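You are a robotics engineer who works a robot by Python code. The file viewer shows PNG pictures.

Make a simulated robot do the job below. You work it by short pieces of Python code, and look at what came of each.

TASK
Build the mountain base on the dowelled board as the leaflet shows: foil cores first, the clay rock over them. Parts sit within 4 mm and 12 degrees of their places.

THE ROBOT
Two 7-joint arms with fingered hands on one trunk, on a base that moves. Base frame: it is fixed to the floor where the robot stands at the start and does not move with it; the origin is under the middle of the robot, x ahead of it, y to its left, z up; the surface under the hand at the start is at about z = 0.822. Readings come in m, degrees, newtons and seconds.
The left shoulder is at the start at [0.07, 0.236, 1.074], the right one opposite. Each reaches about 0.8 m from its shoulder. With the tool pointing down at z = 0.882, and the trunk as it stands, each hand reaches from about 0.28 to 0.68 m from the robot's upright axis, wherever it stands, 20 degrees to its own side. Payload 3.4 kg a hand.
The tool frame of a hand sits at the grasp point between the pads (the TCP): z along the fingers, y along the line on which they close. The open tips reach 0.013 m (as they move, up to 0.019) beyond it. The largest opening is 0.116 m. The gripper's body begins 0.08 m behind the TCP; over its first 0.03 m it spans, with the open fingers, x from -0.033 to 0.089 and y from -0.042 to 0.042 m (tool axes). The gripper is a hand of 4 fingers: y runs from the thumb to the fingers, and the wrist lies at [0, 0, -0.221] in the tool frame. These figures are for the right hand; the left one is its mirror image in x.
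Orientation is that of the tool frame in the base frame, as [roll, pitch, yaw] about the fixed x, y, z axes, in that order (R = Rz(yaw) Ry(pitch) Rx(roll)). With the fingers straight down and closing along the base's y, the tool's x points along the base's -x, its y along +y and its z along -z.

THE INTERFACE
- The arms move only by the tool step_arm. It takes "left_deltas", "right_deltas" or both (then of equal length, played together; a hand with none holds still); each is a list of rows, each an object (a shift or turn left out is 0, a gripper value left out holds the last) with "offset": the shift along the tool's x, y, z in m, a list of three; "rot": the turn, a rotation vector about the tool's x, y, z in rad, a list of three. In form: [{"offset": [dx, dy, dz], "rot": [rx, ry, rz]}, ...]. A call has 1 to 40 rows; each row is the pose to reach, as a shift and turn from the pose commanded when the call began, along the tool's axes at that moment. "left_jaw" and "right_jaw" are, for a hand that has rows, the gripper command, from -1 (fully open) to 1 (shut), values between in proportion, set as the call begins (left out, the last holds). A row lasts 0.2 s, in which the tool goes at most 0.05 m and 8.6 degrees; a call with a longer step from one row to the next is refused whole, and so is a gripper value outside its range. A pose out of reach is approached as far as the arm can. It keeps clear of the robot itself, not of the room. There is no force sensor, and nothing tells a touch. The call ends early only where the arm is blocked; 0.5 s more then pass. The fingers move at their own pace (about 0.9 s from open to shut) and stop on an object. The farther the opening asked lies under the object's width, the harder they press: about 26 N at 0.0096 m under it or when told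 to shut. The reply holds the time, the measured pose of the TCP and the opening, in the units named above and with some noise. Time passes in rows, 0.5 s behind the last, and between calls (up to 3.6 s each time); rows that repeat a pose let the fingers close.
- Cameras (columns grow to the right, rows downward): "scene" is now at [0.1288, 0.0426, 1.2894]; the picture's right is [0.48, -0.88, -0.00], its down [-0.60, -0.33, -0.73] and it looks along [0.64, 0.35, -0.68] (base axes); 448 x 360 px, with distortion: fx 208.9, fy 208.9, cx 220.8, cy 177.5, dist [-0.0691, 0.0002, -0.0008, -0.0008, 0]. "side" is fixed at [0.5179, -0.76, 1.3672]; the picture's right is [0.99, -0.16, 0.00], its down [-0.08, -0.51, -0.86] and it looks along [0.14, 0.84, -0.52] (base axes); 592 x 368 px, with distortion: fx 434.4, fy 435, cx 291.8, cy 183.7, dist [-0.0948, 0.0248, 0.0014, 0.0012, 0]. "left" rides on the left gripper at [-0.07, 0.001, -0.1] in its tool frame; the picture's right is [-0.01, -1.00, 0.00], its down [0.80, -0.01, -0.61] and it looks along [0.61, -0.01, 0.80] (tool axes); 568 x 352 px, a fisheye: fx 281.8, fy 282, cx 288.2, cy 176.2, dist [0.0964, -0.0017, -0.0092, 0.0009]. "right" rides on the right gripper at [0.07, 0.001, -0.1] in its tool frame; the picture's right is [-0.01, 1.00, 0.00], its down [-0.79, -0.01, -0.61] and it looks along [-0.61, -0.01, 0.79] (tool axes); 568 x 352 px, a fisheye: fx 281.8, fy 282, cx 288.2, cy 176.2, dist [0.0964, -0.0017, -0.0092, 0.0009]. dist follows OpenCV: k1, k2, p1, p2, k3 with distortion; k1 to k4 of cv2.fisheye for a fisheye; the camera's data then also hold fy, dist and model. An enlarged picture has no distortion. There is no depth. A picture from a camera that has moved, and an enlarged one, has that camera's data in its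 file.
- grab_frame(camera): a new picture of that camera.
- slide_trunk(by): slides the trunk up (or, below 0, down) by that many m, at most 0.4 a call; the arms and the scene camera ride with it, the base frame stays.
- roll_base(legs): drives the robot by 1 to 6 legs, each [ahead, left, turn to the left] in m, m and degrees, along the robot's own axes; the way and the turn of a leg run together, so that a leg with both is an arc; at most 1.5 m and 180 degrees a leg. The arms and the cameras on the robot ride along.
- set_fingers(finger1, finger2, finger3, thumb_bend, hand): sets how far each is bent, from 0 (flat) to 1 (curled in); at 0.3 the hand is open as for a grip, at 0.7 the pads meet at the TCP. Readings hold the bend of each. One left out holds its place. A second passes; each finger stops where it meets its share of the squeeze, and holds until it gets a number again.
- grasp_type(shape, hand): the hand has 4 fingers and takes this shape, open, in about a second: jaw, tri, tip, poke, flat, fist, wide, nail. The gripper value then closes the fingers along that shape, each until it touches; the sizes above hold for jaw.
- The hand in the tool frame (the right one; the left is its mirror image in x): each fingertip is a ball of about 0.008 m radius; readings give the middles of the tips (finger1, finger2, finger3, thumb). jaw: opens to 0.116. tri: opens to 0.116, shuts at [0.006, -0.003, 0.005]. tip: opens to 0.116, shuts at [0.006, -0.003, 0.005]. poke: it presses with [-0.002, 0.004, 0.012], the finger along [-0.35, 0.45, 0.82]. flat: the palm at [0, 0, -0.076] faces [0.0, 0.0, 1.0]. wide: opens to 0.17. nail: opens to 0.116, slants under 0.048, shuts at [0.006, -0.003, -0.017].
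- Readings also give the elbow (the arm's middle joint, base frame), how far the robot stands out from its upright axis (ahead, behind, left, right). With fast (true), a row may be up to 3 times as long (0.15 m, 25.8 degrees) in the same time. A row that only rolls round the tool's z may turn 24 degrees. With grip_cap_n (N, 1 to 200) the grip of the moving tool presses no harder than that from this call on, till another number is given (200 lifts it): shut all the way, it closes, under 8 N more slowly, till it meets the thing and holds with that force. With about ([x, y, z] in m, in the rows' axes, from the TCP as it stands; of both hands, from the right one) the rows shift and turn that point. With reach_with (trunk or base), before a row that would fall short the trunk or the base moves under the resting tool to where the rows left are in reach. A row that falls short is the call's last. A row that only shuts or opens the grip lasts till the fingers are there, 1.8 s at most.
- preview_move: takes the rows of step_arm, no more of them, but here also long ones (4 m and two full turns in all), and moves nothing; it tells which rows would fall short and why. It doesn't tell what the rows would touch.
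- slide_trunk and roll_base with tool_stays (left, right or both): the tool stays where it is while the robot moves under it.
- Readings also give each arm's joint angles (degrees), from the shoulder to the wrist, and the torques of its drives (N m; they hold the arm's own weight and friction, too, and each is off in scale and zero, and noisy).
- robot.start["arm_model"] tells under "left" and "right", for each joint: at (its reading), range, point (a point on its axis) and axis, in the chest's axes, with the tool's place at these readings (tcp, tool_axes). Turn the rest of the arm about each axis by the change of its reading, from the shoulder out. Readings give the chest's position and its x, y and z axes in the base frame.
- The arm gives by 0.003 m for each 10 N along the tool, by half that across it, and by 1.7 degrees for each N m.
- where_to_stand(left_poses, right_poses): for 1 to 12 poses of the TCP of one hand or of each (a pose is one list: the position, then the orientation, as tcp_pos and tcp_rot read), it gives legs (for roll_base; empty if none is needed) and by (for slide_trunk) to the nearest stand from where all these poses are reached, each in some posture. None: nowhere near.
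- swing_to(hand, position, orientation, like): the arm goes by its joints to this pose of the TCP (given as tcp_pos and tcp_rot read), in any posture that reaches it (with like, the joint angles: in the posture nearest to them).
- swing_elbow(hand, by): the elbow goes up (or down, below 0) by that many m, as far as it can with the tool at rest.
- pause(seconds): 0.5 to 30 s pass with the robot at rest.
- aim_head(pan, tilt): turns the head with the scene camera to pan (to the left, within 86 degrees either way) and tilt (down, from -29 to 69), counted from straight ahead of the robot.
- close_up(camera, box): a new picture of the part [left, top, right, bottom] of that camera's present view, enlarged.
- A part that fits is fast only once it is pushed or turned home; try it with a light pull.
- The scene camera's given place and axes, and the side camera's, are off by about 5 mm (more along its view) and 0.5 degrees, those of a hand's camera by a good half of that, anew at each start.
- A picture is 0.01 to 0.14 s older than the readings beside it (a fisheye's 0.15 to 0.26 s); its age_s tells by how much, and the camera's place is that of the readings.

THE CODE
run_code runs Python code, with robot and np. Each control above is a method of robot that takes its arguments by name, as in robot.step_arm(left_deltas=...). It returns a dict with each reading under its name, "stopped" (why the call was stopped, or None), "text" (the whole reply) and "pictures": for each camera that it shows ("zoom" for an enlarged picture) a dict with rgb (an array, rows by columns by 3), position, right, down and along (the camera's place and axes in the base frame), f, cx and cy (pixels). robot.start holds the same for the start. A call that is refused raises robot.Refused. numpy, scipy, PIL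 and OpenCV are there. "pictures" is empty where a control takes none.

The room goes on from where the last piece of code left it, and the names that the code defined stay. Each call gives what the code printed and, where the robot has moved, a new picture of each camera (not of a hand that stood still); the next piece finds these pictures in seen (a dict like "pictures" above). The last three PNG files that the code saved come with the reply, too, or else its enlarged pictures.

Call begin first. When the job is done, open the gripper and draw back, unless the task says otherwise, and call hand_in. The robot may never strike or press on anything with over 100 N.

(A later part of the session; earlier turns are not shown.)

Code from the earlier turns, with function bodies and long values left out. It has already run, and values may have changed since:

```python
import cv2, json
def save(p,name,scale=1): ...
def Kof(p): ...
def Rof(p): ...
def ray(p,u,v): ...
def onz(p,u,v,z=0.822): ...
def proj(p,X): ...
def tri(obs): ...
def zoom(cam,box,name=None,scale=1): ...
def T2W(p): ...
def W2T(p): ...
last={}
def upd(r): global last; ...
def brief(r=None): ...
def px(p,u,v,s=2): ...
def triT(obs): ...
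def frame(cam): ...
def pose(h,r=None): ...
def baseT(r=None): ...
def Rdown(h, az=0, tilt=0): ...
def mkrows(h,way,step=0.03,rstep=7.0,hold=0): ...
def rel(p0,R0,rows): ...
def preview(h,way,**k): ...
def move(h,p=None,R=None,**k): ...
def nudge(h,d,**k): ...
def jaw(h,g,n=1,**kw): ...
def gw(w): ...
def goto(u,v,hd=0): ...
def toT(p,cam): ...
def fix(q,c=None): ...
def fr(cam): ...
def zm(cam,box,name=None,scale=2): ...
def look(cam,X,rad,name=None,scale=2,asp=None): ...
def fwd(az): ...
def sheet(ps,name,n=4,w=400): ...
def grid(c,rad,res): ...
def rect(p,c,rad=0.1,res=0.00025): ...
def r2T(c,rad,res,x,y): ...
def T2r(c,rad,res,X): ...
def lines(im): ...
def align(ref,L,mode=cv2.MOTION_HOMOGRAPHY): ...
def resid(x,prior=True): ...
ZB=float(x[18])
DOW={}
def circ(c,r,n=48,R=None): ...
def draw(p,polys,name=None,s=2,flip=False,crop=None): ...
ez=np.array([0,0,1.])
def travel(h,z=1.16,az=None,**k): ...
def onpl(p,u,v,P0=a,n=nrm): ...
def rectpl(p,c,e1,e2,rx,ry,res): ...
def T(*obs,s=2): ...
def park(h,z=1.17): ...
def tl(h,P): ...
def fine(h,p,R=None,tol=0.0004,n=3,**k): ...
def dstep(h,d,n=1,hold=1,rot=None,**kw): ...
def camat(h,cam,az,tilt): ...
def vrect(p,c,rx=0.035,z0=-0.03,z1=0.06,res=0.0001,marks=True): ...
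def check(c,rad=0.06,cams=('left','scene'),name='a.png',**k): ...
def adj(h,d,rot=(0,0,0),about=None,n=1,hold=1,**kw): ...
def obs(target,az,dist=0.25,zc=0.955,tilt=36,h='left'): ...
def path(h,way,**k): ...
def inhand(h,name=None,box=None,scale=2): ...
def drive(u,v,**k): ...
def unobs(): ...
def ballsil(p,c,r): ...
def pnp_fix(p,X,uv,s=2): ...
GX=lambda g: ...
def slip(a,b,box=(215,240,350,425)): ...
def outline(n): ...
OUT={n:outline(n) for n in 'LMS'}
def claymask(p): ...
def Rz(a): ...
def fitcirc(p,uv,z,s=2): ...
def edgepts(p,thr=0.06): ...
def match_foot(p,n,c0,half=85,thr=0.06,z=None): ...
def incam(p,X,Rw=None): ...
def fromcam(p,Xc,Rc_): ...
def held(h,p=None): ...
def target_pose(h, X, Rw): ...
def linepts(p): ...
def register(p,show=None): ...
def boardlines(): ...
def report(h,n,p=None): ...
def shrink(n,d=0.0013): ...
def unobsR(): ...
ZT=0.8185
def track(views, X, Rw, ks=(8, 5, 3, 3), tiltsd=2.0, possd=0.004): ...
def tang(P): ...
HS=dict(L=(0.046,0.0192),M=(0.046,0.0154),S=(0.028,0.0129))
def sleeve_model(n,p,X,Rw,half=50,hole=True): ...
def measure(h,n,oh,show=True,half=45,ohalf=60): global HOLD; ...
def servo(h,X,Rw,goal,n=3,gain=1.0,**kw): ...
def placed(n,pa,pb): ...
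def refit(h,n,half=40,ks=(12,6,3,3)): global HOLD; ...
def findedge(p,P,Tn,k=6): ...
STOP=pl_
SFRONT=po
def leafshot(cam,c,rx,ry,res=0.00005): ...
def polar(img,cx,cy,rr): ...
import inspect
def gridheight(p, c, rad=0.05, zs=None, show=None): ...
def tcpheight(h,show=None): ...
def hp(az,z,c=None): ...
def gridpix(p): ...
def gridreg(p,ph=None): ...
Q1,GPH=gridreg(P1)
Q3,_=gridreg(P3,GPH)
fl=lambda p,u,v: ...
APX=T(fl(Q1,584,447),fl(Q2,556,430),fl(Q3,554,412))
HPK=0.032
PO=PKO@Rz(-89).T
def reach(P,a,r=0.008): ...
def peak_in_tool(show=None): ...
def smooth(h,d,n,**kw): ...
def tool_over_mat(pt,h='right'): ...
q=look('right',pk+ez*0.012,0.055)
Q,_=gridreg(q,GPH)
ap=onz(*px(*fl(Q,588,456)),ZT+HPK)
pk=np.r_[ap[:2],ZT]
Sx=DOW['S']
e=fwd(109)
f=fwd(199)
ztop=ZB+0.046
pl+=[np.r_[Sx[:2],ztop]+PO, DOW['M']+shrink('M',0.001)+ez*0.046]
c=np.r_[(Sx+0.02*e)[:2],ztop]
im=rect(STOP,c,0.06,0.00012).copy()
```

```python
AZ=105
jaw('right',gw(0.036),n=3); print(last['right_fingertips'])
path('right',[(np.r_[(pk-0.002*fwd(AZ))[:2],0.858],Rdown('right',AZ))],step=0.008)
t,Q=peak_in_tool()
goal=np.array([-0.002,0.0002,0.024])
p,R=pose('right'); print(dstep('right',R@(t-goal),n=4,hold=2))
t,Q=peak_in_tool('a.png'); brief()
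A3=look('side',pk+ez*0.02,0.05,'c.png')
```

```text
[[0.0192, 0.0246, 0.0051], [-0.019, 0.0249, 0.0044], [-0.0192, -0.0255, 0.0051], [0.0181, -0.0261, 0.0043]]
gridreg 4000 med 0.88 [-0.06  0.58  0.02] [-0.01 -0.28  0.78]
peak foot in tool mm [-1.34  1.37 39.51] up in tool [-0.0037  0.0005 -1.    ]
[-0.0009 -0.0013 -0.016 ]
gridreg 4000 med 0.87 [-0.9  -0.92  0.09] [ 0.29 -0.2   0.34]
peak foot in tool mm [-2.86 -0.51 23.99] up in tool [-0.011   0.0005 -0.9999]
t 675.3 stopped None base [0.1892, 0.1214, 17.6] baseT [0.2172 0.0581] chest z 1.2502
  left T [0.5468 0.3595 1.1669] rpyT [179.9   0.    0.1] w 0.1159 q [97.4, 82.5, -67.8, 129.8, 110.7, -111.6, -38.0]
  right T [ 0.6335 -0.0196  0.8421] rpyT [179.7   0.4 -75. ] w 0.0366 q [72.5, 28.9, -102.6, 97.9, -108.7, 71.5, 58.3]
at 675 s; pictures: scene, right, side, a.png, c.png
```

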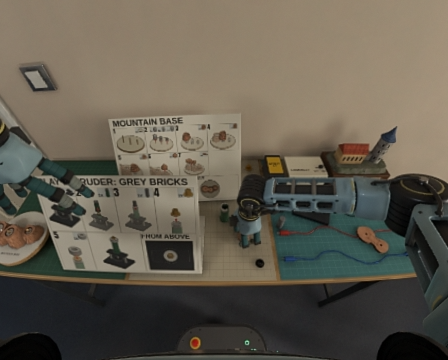

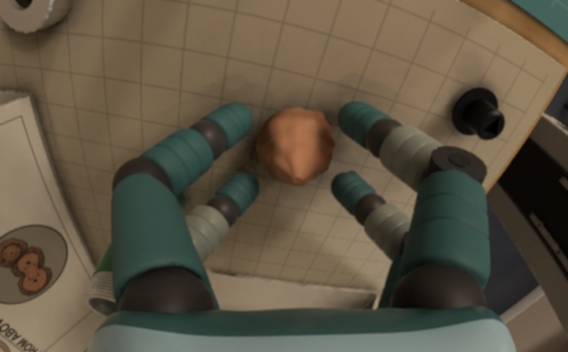

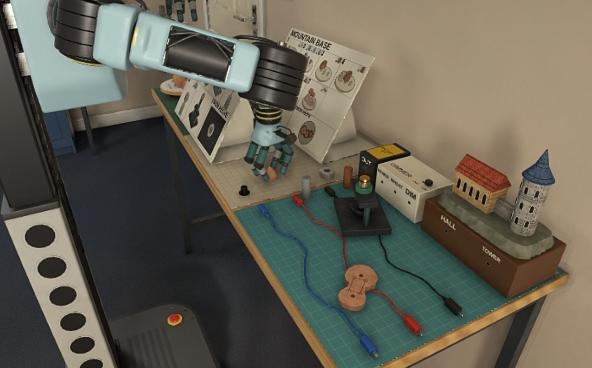

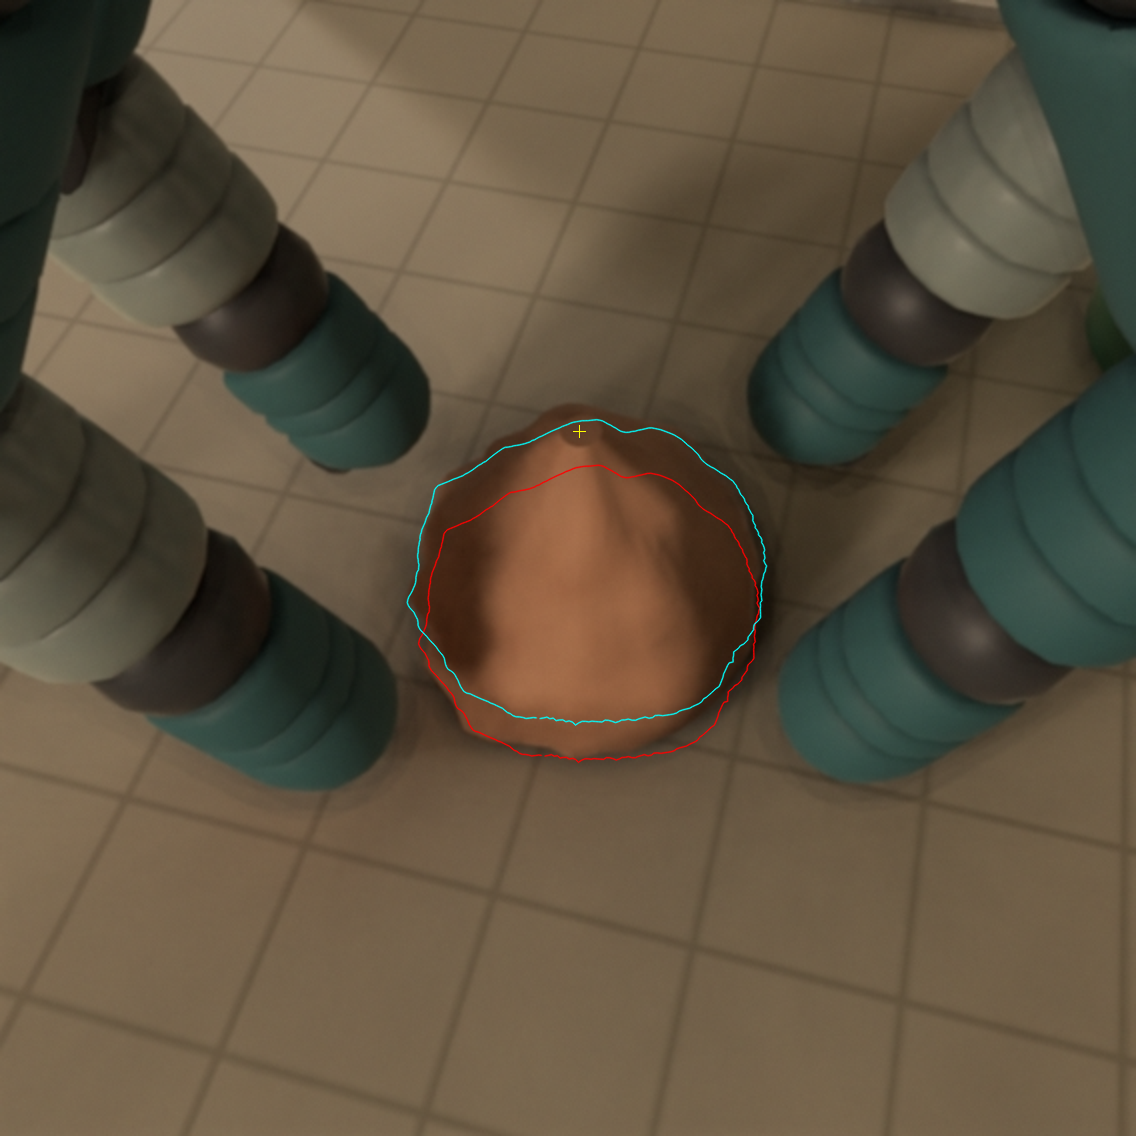

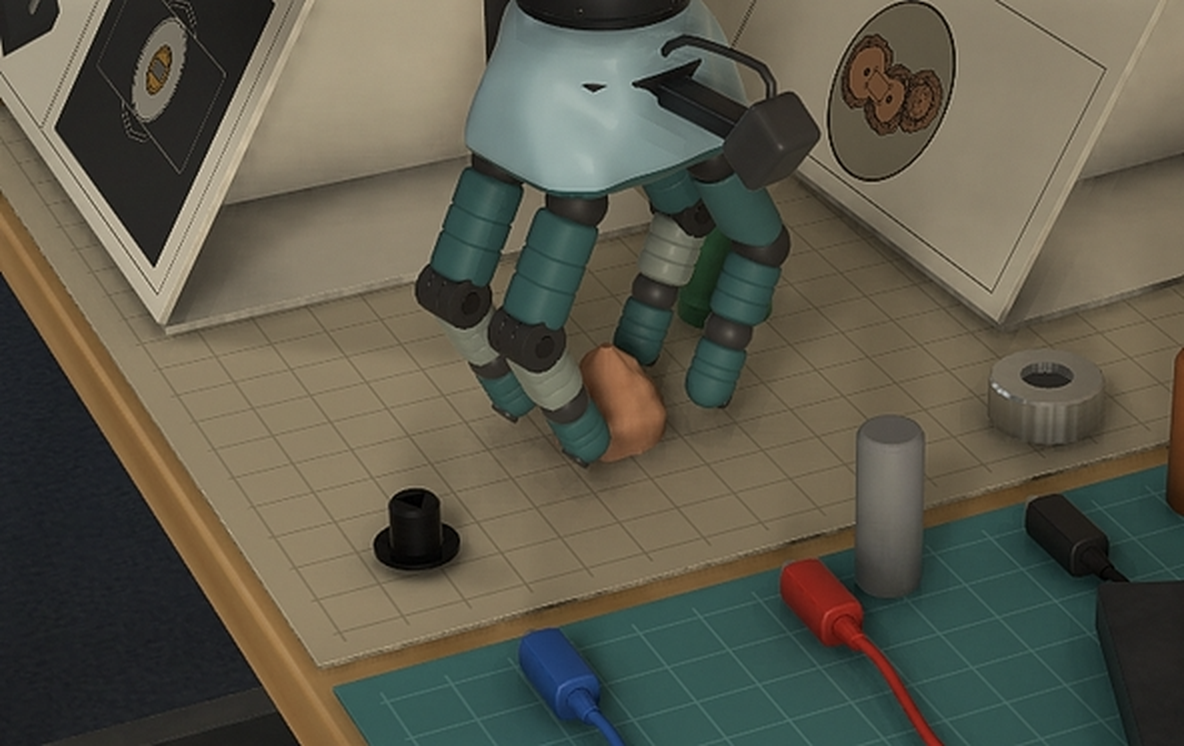

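```python
goal=np.array([-0.002,0.0002,0.017])
p,R=pose('right'); print(dstep('right',R@(t-goal),n=3,hold=2))
t,Qref=peak_in_tool(); HOLD0=incam(Qref,pk,np.eye(3))
PB=[225,85,365,225]
B0=zm('right',PB)
jaw('right',1,n=5,grip_cap_n=12); print(last['right_width'],last['right_bend'],last['right_fingertips'])
B1=zm('right',PB)
print(dstep('right',[0,0,0.008],n=3,hold=2)); upd(robot.pause(seconds=1.0)); print(last['right_width'],last['right_bend'],last['right_fingertips'])
B2=zm('right',PB)
save(np.hstack([B['rgb'][::-1,::-1] for B in (B0,B1,B2)]),'a.png')
A3=look('side',pk+ez*0.02,0.05,'c.png')
```

```text
[-0.0012  0.0018 -0.0067]
gridreg 4000 med 0.91 [-0.47  1.73 -1.18] [ 0.22 -0.12  0.32]
peak foot in tool mm [ 1.39 -0.3  15.93] up in tool [-0.0084  0.0023 -1.    ]
0.0166 [0.65, 0.65, 0.65, 0.64] [[0.0187, 0.0151, 0.004], [-0.0191, 0.0156, 0.0043], [-0.0195, -0.0147, 0.0042], [0.0196, -0.0142, 0.0038]]
[-0.0001 -0.0004  0.0077]
0.0176 [0.66, 0.65, 0.66, 0.64] [[0.0187, 0.0151, 0.004], [-0.0191, 0.0156, 0.0043], [-0.0195, -0.0131, 0.0036], [0.0194, -0.0134, 0.0033]]
at 680 s; pictures: scene, right, side, a.png, c.png
```

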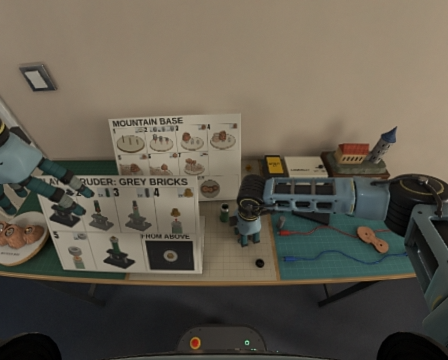

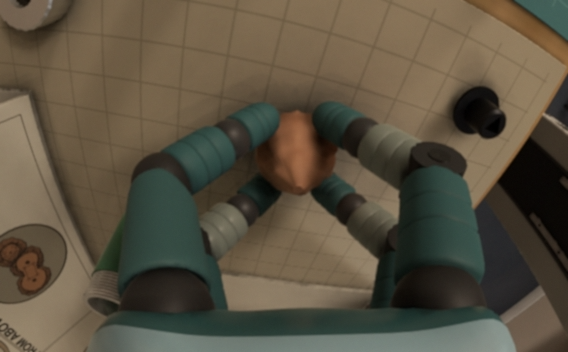

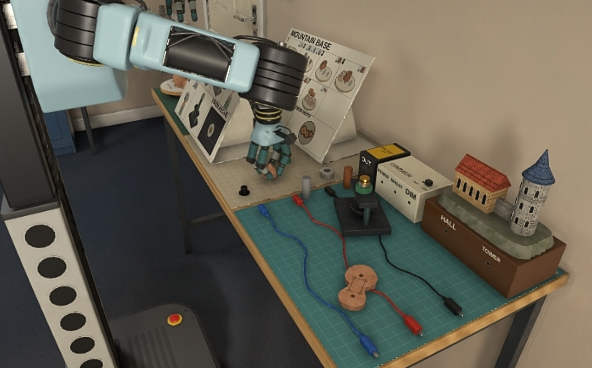

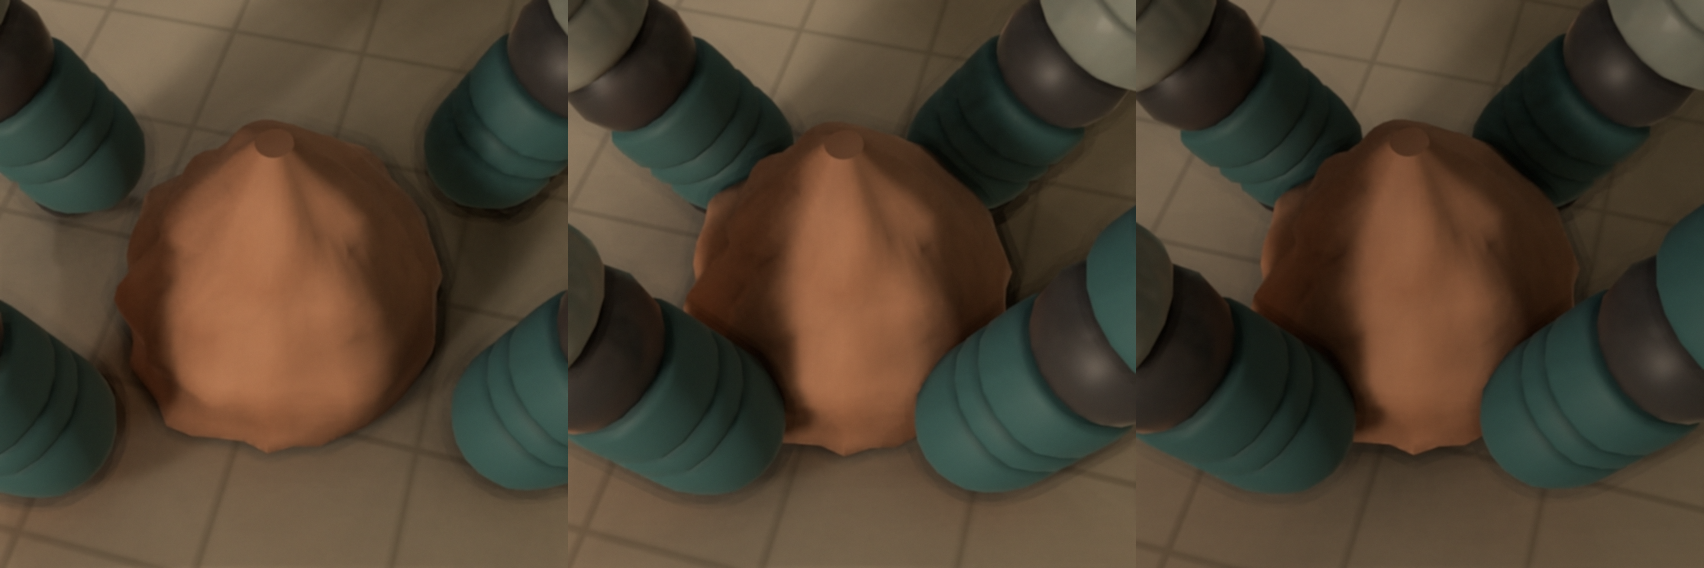

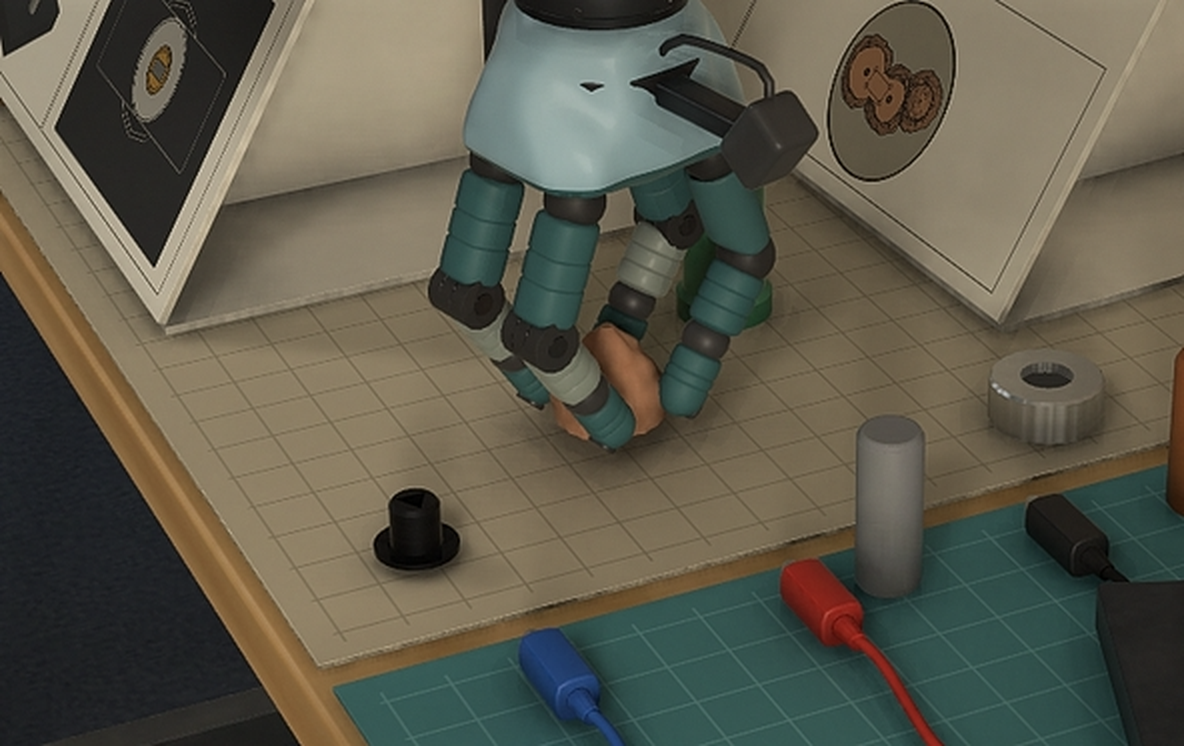

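```python
print(dstep('right',[0,0,-0.0072],n=3,hold=2))
jaw('right',gw(0.030),n=5); print(last['right_fingertips'])
B0=zm('right',PB)
print(dstep('right',-0.0027*fwd(AZ),n=2,hold=2))
B1=zm('right',PB)
def toolcam(q,h='right'):
    return q
q=look('right',pk+ez*0.012,0.055); Q,_=gridreg(q,GPH); draw(Q,[pk+PO,pk+PO+ez*0.009,[pk+ez*HPK]],'b.png',flip=True)
print('cam in grid',Q['position'],'ref',Qref['position'], (Q['position']-Qref['position'])@fwd(AZ))
save(np.hstack([B['rgb'][::-1,::-1] for B in (B0,B1)]),'a.png')
```

```text
[ 0.0007 -0.0002 -0.0071]
[[0.0192, 0.0232, 0.0051], [-0.0193, 0.0231, 0.0037], [-0.0183, -0.0228, 0.0043], [0.0194, -0.0231, 0.0044]]
[-0.0004 -0.0025  0.0004]
gridreg 4000 med 0.9 [-0.92  0.45 -0.61] [ 0.37 -0.11  0.42]
cam in grid [ 0.6555 -0.0885  0.935 ] ref [ 0.6545 -0.0853  0.9347] -0.003331917284871325
at 684 s; pictures: scene, right, side, b.png, a.png
```

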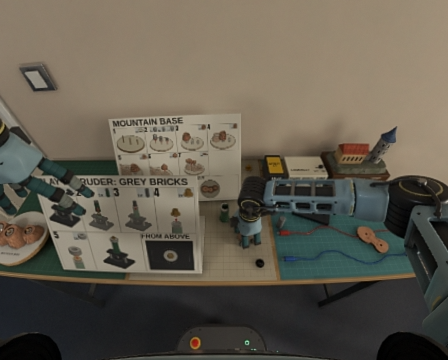

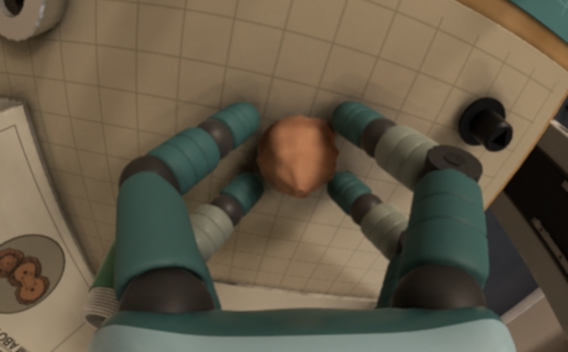

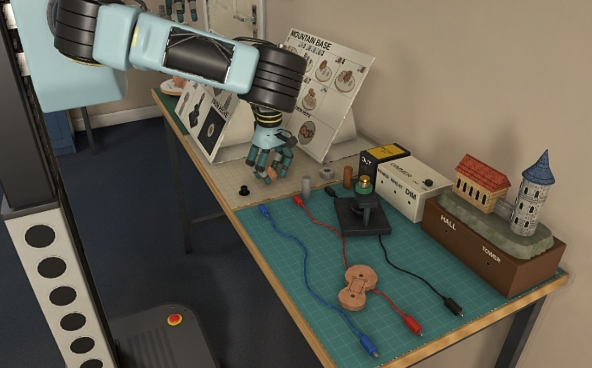

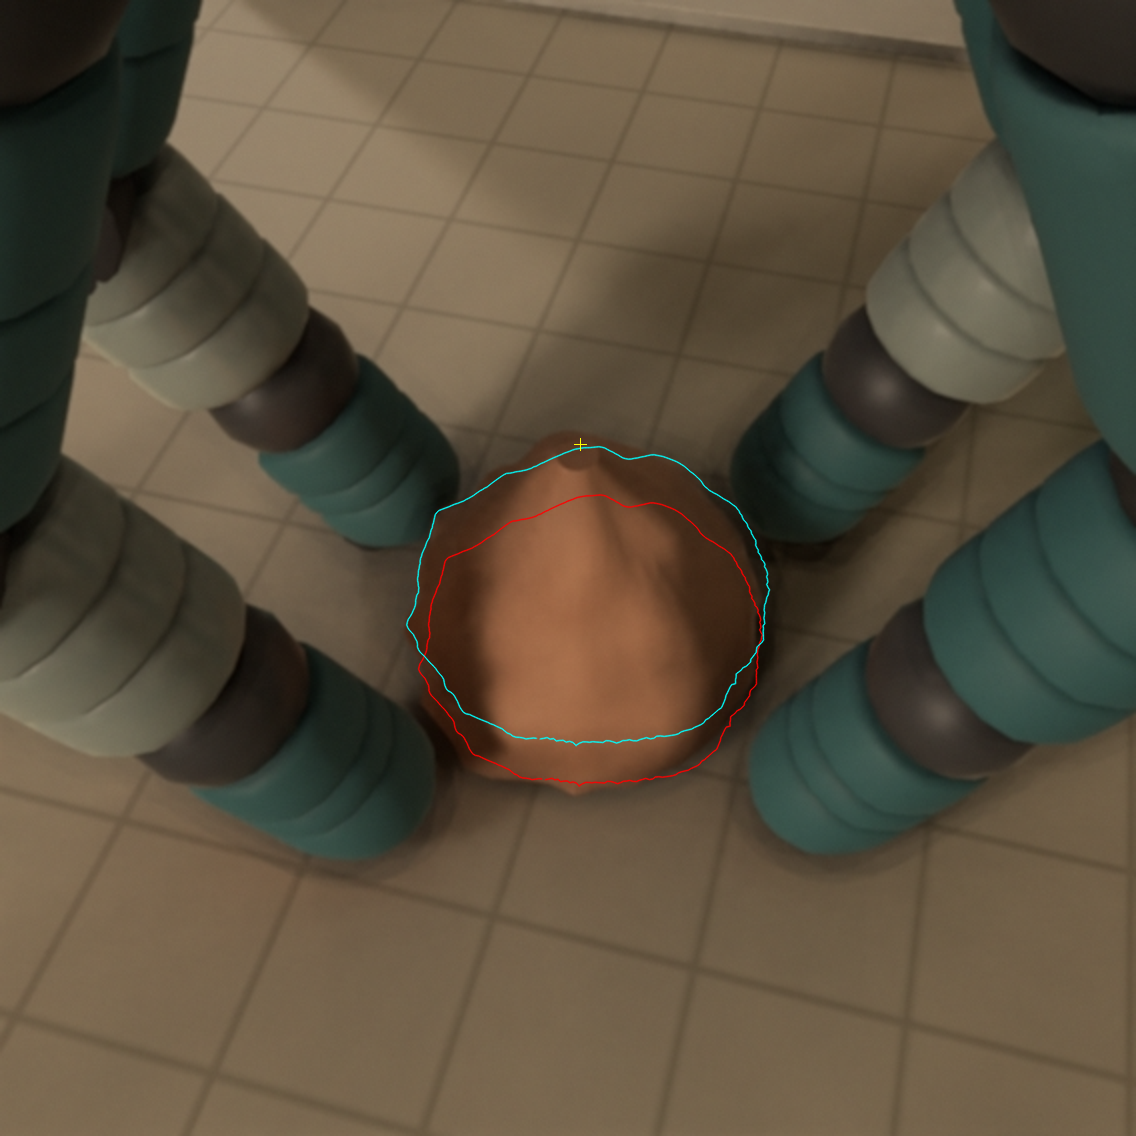

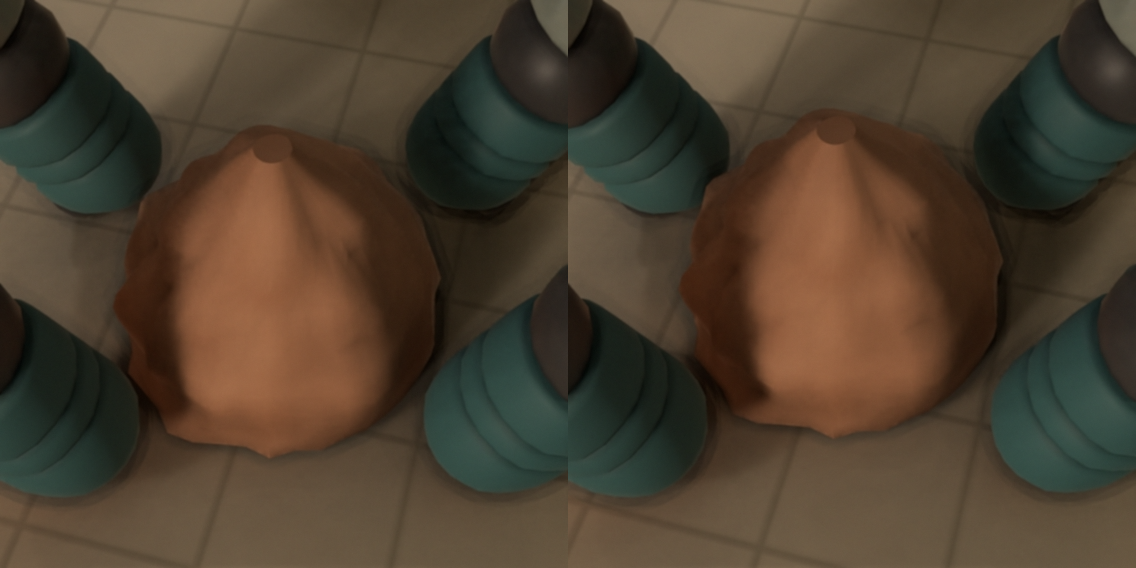

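```python
print(dstep('right',-0.001*fwd(AZ),n=1,hold=2))
B0=zm('right',PB)
q=look('right',pk+ez*0.012,0.055); Qref,_=gridreg(q,GPH); draw(Qref,[pk+PO,pk+PO+ez*0.009,[pk+ez*HPK]],'b.png',flip=True)
jaw('right',1,n=5,grip_cap_n=12); print(last['right_width'],last['right_bend'],last['right_fingertips'])
B1=zm('right',PB)
print(dstep('right',[0,0,0.008],n=3,hold=2)); upd(robot.pause(seconds=1.0)); print(last['right_width'],last['right_bend'],last['right_fingertips'])
B2=zm('right',PB)
save(np.hstack([B['rgb'][::-1,::-1] for B in (B0,B1,B2)]),'a.png')
A3=look('side',pk+ez*0.02,0.05,'c.png')
```

```text
[-0.0001 -0.0002 -0.0002]
gridreg 4000 med 0.93 [-0.97  0.47 -0.61] [ 0.32 -0.13  0.42]
0.0158 [0.67, 0.67, 0.65, 0.66] [[0.0192, 0.0126, 0.0045], [-0.0189, 0.0122, 0.0031], [-0.019, -0.0139, 0.004], [0.0191, -0.0111, 0.0033]]
[ 0.0009 -0.0003  0.0075]
0.0157 [0.67, 0.67, 0.65, 0.66] [[0.0192, 0.0126, 0.0045], [-0.0189, 0.0122, 0.0031], [-0.019, -0.0139, 0.004], [0.0191, -0.0111, 0.0033]]
at 689 s; pictures: scene, right, side, b.png, a.png, c.png
```

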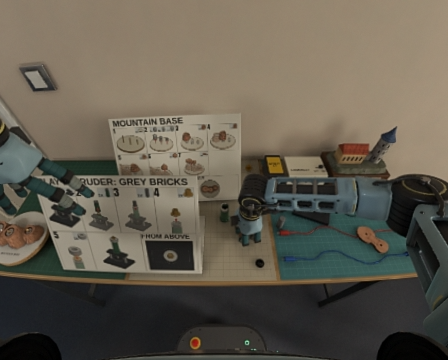

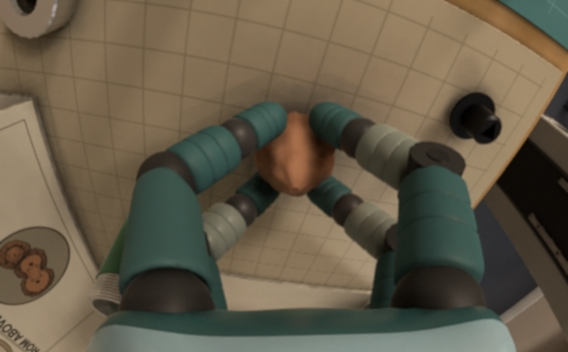

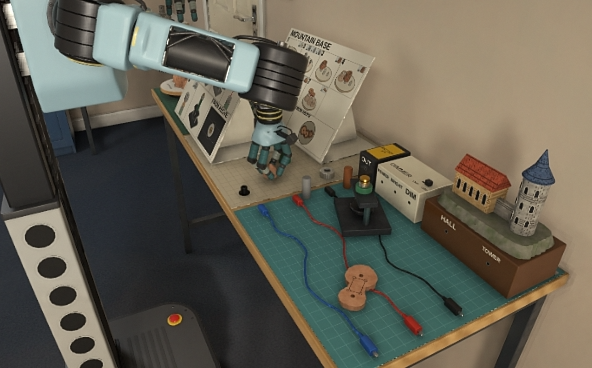

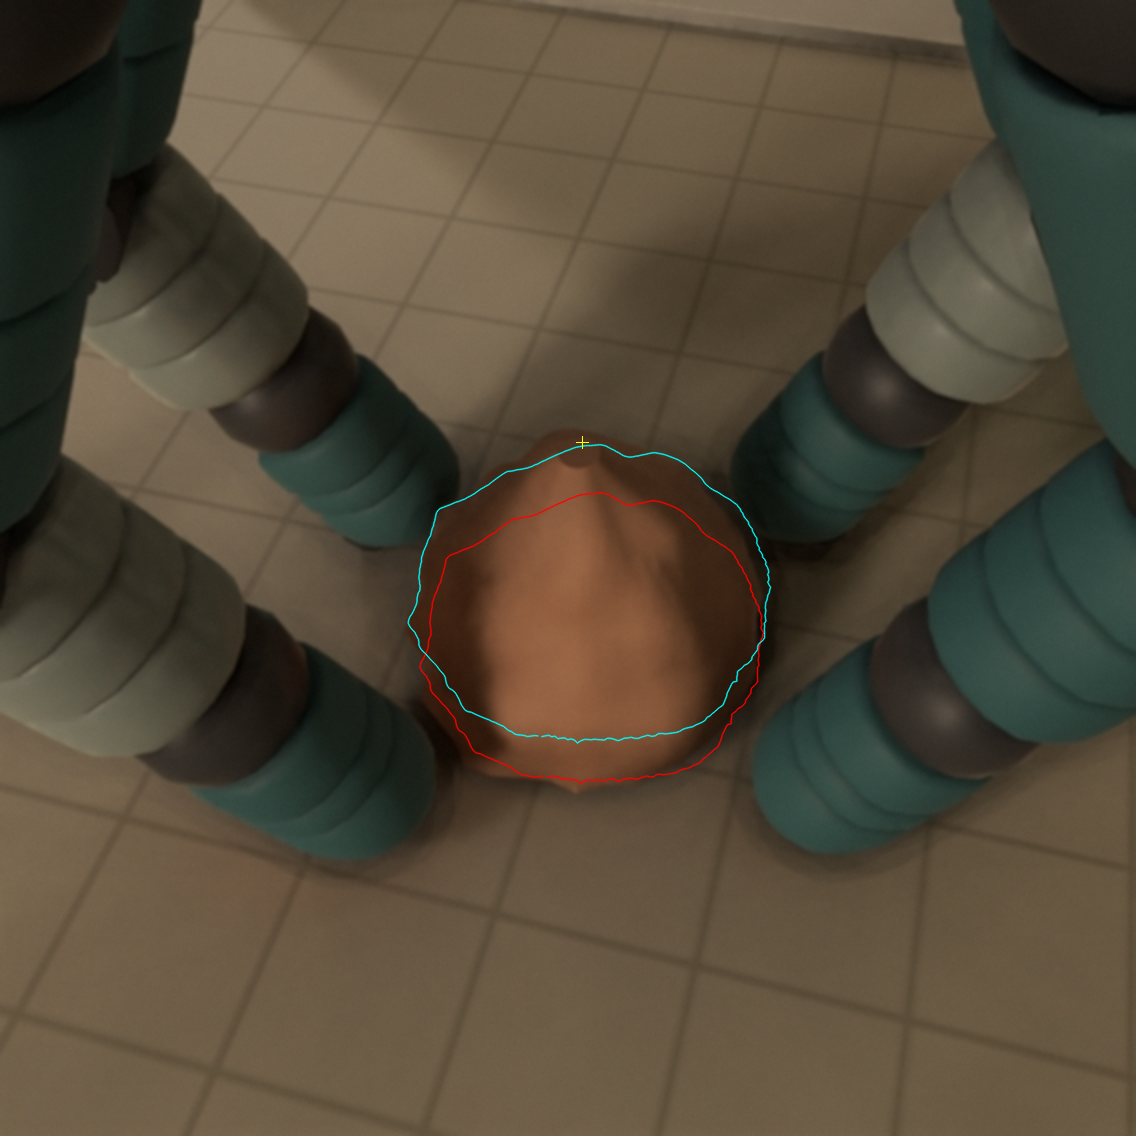

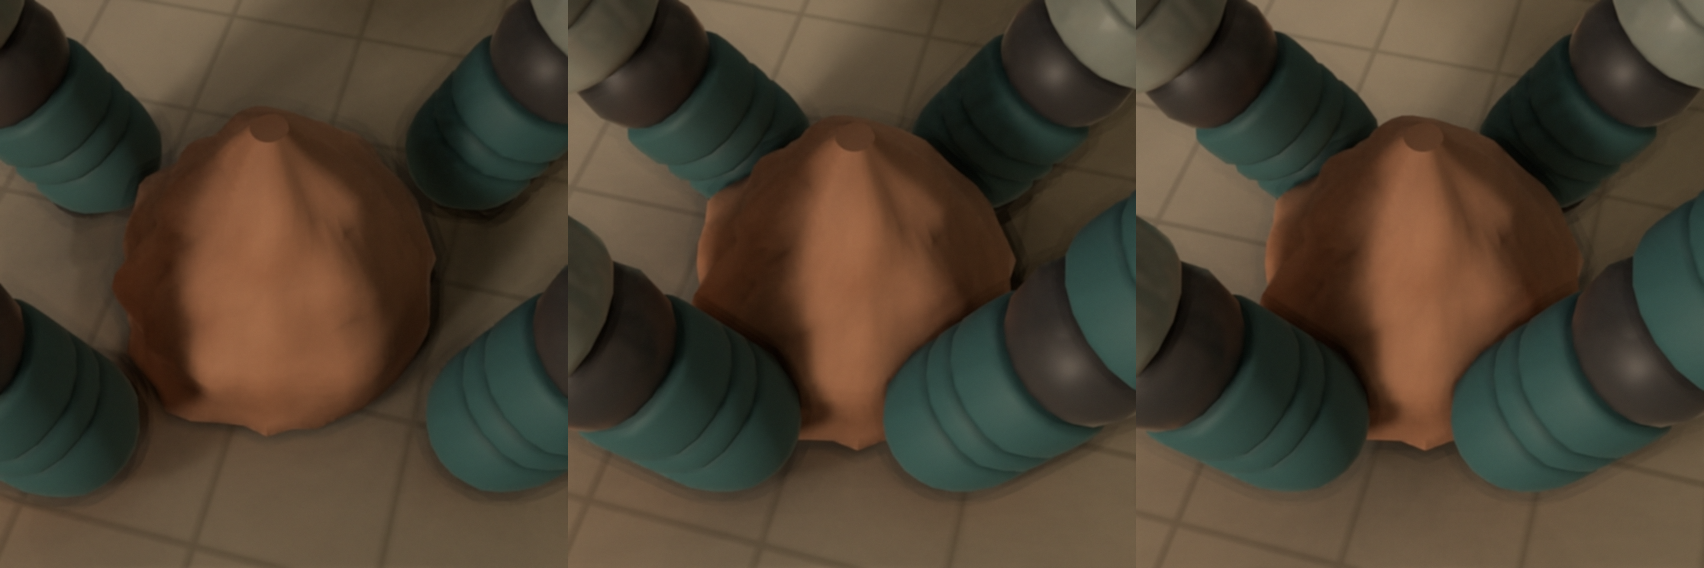

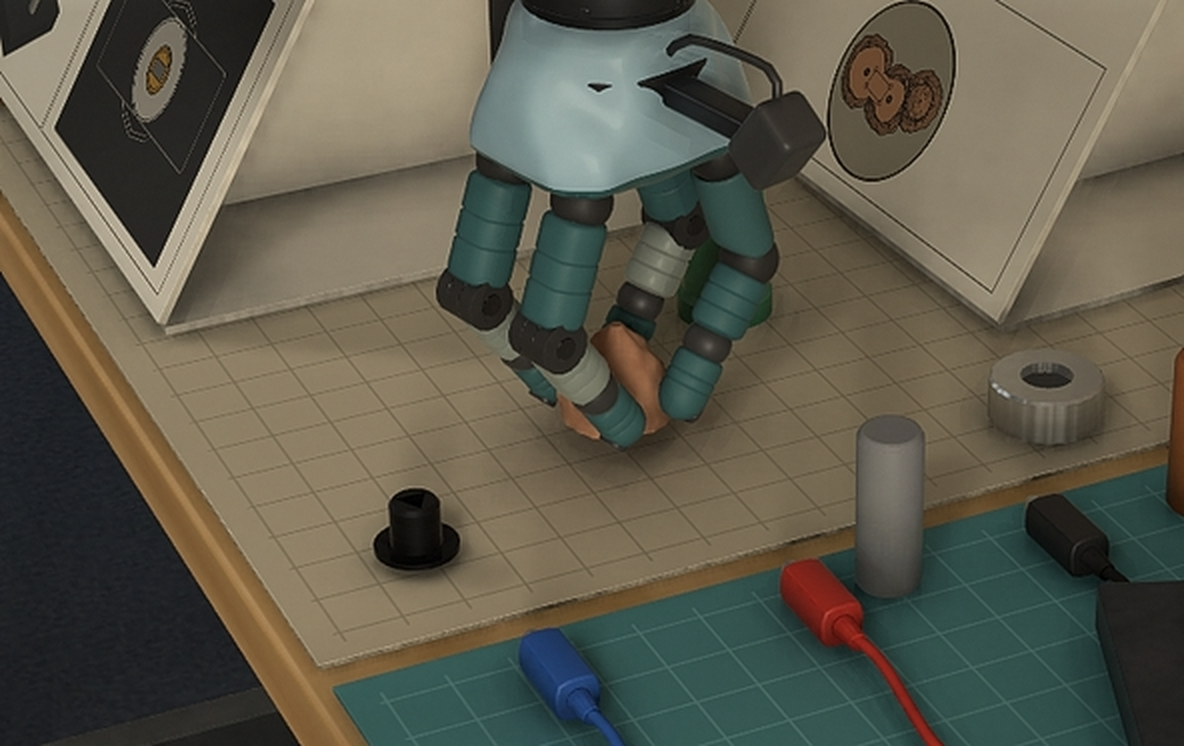

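```python
print(dstep('right',[0,0,-0.0072],n=3,hold=2))
jaw('right',gw(0.036),n=5); print(last['right_bend'],last['right_fingertips'])
B0=zm('right',PB)
print(dstep('right',-0.003*fwd(AZ),n=2,hold=2,grip_cap_n=14))
upd(robot.set_fingers(finger1=0.65,thumb_bend=0.65,hand='right')); print(last['right_bend'],last['right_fingertips'])
upd(robot.set_fingers(finger1=0.695,thumb_bend=0.695,hand='right')); print(last['right_bend'],last['right_fingertips'])
B1=zm('right',PB)
save(np.hstack([B['rgb'][::-1,::-1] for B in (B0,B1)]),'a.png')
A3=look('side',pk+ez*0.02,0.05,'c.png')
```

```text
[ 0.0003 -0.0006 -0.0074]
[0.58, 0.58, 0.57, 0.58] [[0.0186, 0.0264, 0.0046], [-0.0184, 0.0261, 0.0041], [-0.0194, -0.0258, 0.0046], [0.0183, -0.0262, 0.0045]]
[ 0.0009 -0.0023  0.0003]
[0.64, 0.58, 0.57, 0.65] [[0.0193, 0.0157, 0.0051], [-0.0184, 0.0261, 0.0041], [-0.0194, -0.0258, 0.0046], [0.0186, -0.016, 0.0047]]
[0.69, 0.58, 0.57, 0.7] [[0.0198, 0.0095, 0.0045], [-0.0184, 0.0261, 0.0041], [-0.0194, -0.0258, 0.0046], [0.0182, -0.0093, 0.0051]]
at 694 s; pictures: scene, right, side, a.png, c.png
```

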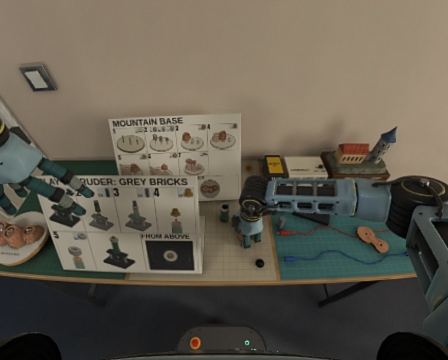

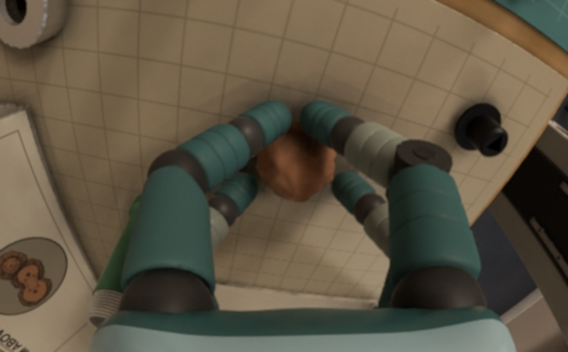

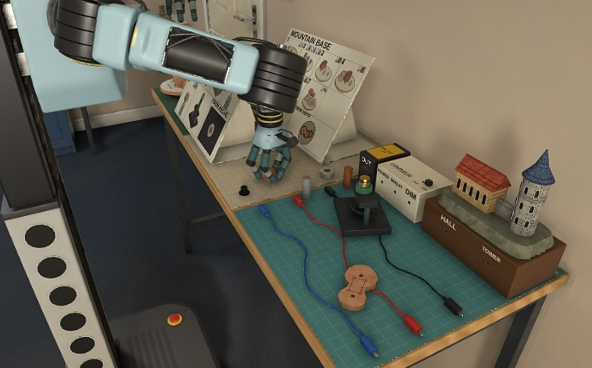

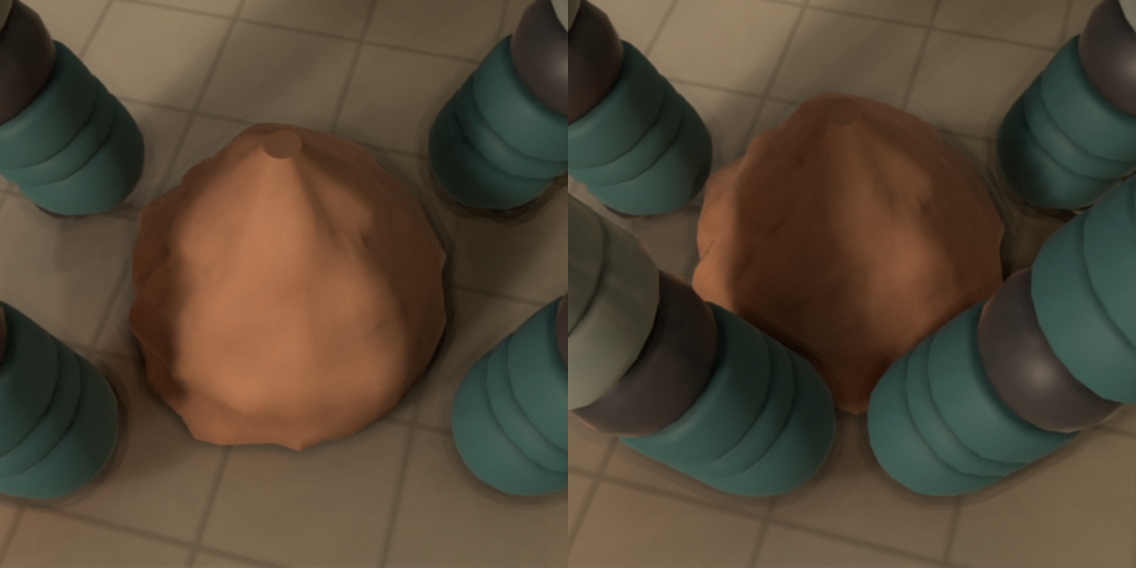

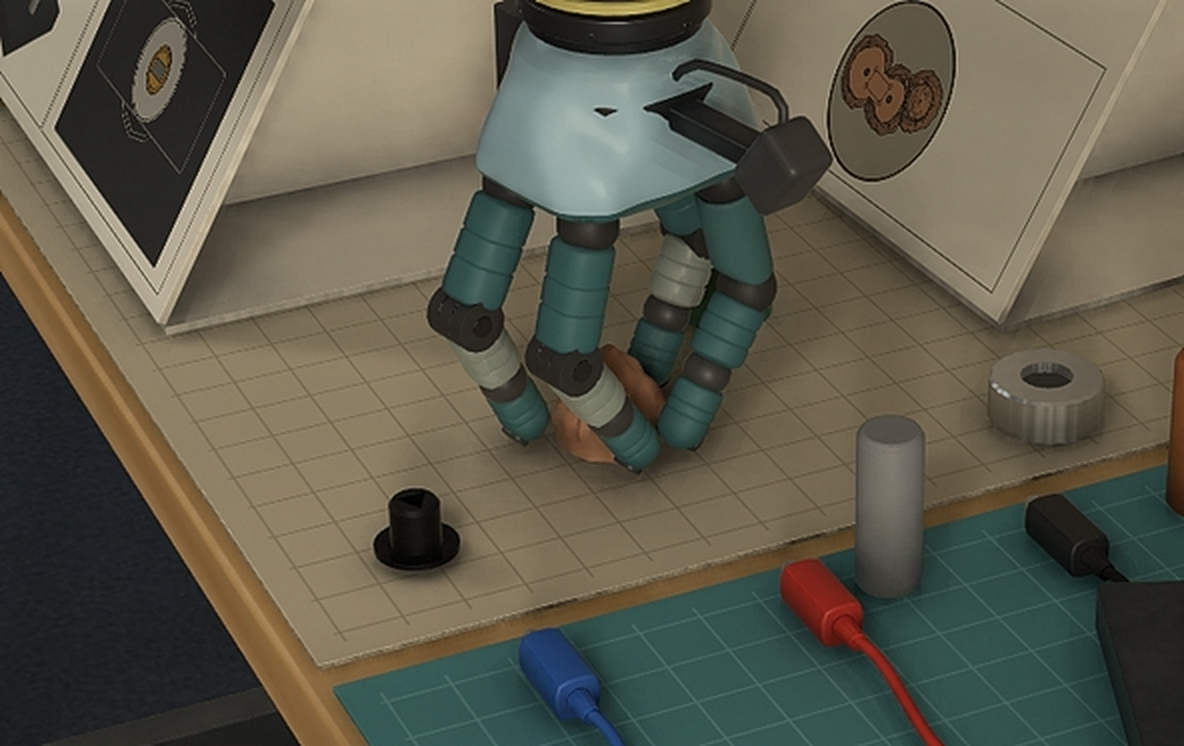

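```python
jaw('right',gw(0.036),n=5)
q=look('right',pk+ez*0.012,0.045); Qc,_=gridreg(q,GPH); draw(Qc,[pk+PO,pk+PO+ez*0.009,[pk+ez*HPK]],'a.png',flip=True)
draw(Qc,[],'b.png',flip=True)
pk3=np.r_[APX[0][:2],ZT]
for uv in ((537,873),(380,829)):
    d=onz(*px(*fl(Q3,*uv)),ZT)-pk3; print(np.degrees(np.arctan2(d[1],d[0])),np.hypot(d[0],d[1]))
```

```text
gridreg 4000 med 0.88 [-0.25 -0.24 -1.44] [ 0.32 -0.21  0.34]
-77.08010065682026 0.01870004020807854
-113.22217335799503 0.020162511131514065
at 695 s; pictures: scene, right, side, a.png, b.png
```

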